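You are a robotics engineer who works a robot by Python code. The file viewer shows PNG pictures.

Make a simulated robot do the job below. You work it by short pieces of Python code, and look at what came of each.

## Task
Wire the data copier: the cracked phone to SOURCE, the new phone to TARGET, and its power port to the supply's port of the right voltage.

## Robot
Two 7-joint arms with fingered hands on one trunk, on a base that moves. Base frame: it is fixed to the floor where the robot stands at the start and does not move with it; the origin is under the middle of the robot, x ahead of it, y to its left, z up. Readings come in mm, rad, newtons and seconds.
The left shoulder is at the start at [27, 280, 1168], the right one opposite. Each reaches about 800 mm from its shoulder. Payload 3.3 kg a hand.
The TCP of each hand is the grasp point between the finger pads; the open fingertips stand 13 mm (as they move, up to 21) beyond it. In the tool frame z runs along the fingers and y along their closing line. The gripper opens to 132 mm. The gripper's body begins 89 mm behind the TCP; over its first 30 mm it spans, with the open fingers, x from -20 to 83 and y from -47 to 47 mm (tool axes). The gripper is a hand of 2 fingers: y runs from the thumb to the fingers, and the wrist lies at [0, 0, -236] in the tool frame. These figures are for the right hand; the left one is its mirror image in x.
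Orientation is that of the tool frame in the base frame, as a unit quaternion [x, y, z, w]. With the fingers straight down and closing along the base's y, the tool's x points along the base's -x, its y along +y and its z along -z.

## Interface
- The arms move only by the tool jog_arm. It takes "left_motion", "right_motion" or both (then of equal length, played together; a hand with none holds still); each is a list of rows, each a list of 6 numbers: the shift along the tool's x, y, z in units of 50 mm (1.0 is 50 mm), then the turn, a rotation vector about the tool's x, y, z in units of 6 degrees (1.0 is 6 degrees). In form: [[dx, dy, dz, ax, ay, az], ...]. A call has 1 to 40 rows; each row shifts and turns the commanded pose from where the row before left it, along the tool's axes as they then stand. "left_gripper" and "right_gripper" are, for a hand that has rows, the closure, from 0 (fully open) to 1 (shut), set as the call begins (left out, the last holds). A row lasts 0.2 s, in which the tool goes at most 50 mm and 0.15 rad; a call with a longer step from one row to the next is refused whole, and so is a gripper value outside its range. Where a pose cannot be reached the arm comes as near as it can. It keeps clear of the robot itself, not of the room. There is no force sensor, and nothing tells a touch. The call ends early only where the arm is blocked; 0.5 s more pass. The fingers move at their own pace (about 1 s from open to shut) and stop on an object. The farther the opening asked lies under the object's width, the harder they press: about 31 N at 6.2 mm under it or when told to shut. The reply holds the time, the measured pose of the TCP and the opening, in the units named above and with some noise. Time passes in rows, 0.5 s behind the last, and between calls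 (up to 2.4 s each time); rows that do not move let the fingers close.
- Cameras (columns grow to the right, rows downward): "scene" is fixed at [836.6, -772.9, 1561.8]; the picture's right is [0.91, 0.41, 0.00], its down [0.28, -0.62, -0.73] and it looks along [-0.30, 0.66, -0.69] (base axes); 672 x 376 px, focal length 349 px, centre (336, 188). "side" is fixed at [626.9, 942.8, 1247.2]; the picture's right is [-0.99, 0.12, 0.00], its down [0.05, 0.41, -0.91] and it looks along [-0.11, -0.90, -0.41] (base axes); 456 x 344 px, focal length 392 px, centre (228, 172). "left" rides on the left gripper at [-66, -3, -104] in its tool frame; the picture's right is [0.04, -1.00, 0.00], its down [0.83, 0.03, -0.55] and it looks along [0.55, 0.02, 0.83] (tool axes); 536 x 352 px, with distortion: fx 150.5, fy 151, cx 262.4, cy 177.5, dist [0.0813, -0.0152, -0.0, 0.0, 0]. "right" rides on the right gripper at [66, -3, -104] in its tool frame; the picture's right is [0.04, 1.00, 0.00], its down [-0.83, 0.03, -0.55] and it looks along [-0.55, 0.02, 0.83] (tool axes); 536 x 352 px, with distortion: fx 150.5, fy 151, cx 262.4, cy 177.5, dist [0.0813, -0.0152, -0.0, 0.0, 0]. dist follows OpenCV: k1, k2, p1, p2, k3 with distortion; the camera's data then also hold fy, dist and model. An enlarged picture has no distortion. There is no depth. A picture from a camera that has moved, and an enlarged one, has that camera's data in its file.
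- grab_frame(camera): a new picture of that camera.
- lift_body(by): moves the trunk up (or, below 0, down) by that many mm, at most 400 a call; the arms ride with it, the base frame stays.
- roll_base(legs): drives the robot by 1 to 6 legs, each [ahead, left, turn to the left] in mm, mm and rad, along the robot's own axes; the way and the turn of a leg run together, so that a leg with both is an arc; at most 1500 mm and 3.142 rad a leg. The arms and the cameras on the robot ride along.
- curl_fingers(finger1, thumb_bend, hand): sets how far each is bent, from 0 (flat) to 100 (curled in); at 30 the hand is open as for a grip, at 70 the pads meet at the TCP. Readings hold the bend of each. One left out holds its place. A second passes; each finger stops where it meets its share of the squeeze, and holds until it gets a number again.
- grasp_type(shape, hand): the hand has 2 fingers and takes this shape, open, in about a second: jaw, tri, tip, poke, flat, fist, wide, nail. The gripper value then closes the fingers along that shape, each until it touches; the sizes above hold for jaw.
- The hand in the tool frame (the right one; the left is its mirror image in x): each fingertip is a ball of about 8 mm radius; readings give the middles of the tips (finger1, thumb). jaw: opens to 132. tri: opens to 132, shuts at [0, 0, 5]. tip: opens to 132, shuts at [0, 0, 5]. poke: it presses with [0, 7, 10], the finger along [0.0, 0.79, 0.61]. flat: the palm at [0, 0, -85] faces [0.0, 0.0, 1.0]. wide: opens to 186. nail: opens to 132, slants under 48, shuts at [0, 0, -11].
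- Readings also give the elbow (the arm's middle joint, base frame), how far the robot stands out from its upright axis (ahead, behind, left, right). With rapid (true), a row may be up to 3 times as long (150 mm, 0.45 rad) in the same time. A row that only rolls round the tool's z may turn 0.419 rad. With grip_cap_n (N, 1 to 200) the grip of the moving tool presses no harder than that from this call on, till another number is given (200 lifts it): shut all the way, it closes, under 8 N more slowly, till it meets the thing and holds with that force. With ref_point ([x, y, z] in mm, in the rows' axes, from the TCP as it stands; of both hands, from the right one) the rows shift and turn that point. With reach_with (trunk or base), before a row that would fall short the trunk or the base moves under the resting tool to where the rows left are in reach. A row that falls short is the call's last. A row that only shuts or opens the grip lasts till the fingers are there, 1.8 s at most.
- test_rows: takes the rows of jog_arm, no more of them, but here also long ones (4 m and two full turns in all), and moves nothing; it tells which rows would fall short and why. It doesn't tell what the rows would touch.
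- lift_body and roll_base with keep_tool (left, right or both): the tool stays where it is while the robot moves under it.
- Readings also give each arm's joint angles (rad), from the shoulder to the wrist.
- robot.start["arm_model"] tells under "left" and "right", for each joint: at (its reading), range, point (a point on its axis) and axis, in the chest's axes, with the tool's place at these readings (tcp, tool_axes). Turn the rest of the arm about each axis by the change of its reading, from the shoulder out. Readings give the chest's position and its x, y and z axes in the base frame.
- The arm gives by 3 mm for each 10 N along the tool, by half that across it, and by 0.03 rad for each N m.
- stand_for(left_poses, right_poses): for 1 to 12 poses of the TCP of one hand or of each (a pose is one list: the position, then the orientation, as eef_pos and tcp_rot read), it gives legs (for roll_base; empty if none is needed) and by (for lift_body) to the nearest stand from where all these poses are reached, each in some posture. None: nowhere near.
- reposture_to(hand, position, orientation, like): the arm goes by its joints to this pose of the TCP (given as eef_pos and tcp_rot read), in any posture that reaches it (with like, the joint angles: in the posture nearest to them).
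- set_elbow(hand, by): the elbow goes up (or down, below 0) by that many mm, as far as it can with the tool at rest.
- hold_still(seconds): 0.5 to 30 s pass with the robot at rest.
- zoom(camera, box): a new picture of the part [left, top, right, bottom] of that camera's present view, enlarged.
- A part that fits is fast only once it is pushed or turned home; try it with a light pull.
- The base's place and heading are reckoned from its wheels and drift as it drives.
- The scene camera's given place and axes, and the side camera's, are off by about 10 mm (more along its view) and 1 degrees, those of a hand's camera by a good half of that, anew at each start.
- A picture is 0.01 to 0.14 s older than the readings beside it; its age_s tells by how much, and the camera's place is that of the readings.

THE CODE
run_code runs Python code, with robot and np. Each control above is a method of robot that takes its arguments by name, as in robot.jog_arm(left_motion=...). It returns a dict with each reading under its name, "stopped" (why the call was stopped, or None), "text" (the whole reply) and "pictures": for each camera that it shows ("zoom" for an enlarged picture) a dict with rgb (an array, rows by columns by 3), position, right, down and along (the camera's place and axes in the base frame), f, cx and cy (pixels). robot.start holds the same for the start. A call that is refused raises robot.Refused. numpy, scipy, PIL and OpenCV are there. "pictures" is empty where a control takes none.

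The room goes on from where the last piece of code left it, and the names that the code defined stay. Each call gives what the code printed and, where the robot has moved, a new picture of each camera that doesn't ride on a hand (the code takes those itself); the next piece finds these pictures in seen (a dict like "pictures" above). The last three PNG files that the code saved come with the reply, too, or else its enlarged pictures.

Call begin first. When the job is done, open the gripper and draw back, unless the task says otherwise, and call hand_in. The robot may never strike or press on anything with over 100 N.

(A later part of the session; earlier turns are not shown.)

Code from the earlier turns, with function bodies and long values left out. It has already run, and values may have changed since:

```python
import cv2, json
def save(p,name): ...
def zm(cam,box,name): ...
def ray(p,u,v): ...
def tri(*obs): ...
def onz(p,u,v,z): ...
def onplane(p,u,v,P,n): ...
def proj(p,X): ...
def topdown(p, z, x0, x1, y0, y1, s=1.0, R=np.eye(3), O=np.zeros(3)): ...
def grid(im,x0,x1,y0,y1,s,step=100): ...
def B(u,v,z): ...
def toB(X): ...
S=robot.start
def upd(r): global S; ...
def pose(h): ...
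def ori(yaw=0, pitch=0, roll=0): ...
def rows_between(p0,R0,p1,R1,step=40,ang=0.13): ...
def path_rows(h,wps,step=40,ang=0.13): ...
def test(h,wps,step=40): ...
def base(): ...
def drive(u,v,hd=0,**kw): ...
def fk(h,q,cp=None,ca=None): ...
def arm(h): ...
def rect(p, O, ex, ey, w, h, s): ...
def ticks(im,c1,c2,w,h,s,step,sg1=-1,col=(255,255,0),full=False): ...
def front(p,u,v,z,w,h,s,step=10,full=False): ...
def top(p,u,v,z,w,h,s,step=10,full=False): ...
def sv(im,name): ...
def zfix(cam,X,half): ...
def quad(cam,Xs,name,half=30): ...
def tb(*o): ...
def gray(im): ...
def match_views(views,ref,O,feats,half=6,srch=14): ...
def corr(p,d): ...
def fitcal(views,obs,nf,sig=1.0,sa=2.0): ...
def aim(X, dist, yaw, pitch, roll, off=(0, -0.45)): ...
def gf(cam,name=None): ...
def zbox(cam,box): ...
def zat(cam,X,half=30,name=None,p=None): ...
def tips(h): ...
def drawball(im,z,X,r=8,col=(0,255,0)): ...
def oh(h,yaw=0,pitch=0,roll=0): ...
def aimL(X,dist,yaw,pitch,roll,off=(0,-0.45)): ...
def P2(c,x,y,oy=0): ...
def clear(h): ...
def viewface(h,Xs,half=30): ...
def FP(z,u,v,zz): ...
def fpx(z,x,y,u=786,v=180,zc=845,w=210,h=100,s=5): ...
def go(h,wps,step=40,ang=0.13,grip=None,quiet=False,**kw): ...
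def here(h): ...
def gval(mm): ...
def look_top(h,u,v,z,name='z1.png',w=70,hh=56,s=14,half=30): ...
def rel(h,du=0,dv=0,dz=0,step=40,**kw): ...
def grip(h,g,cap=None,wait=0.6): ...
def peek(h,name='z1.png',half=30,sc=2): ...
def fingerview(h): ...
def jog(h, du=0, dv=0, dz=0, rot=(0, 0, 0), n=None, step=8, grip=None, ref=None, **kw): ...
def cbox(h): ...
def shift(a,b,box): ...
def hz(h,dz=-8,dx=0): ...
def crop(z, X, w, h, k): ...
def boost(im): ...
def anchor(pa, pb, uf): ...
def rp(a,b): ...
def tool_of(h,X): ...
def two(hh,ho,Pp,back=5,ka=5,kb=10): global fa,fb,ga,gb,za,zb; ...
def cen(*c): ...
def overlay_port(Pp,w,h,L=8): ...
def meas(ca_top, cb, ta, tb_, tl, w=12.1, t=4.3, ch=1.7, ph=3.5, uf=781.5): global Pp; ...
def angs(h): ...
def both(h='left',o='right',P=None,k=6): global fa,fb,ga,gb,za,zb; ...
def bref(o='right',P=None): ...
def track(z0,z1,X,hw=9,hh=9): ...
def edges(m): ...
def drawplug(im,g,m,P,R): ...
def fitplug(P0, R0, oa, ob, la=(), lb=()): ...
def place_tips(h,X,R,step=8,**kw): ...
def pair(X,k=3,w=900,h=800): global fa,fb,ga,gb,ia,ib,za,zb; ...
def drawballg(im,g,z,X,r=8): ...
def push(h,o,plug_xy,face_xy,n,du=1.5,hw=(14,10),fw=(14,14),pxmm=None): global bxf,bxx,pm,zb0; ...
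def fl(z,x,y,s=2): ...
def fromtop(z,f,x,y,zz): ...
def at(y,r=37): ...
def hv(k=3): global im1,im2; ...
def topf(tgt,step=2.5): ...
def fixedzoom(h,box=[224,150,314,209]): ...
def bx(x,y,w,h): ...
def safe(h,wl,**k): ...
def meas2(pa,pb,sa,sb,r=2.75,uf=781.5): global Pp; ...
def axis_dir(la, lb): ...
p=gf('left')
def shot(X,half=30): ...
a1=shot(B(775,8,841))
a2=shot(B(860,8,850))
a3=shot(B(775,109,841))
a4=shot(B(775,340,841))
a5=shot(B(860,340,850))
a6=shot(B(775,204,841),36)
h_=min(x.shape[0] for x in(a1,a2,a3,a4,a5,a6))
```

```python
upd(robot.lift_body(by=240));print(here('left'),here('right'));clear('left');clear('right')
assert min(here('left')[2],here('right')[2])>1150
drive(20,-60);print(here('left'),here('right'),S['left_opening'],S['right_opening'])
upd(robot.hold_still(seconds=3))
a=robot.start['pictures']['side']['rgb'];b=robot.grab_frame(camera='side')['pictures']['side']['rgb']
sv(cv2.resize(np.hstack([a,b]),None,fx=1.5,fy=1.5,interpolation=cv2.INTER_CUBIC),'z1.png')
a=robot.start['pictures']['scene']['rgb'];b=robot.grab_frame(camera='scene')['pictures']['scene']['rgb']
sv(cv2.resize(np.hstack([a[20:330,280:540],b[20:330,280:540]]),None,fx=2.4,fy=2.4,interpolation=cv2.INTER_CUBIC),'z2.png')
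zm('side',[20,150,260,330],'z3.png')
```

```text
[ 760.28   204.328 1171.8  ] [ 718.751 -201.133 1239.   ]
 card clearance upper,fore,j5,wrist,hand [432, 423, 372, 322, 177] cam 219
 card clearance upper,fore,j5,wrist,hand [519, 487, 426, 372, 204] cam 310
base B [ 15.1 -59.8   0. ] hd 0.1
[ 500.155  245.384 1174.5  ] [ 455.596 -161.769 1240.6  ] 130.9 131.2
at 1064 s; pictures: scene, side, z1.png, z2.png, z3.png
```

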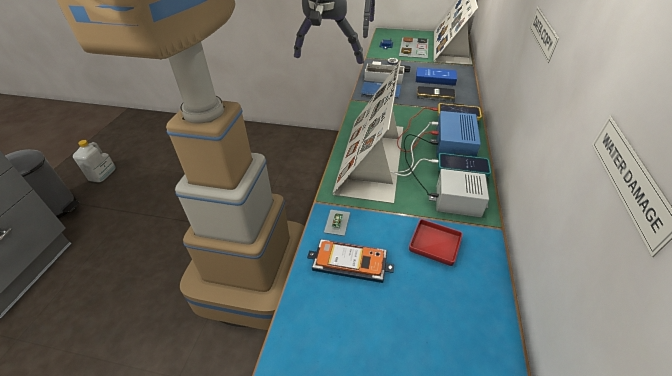

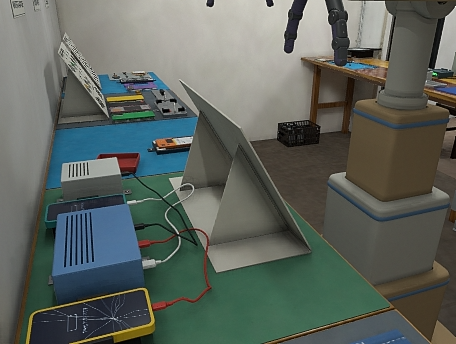

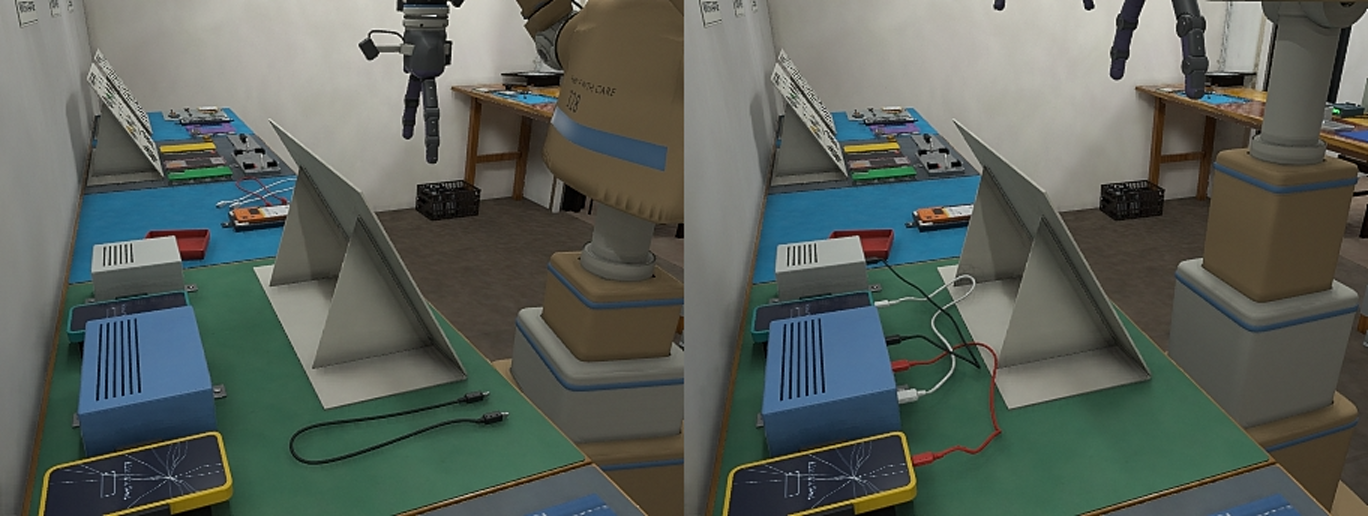

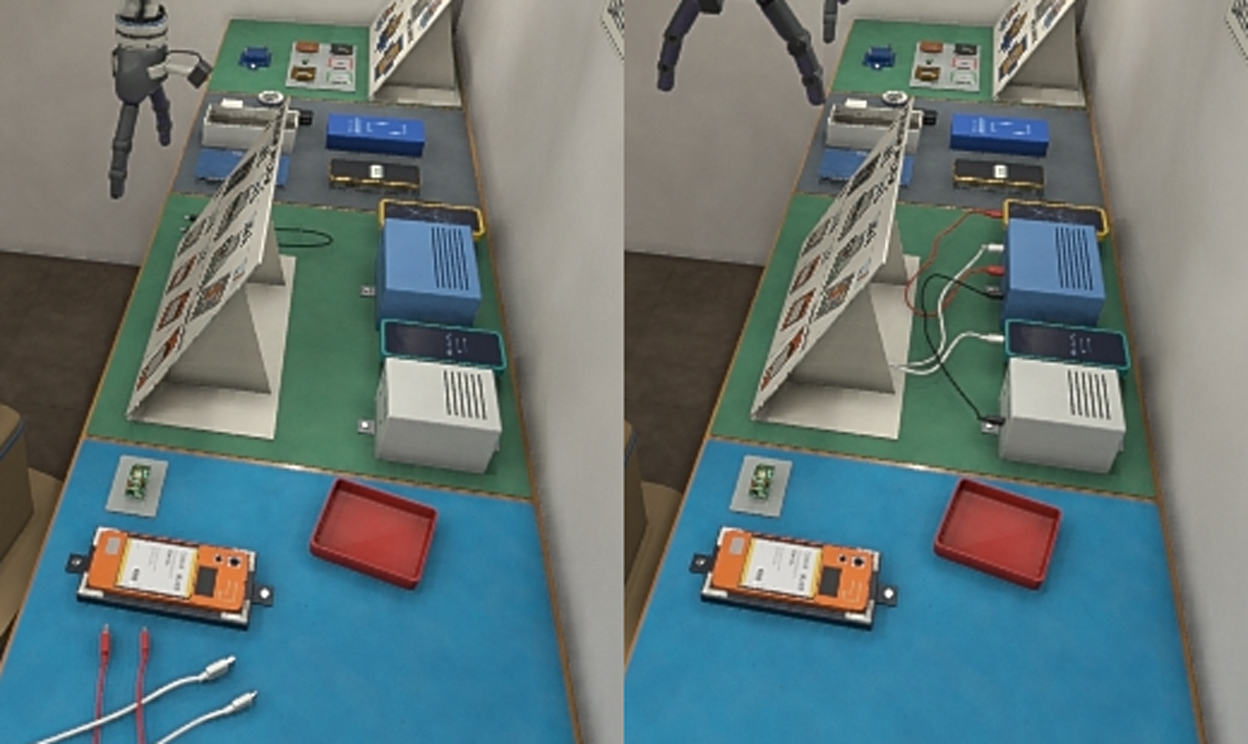

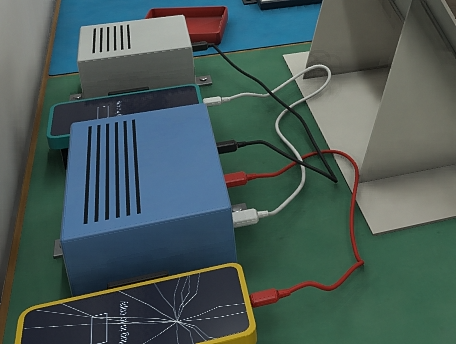

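Request:
hand_in()

```text
Handed in.
```

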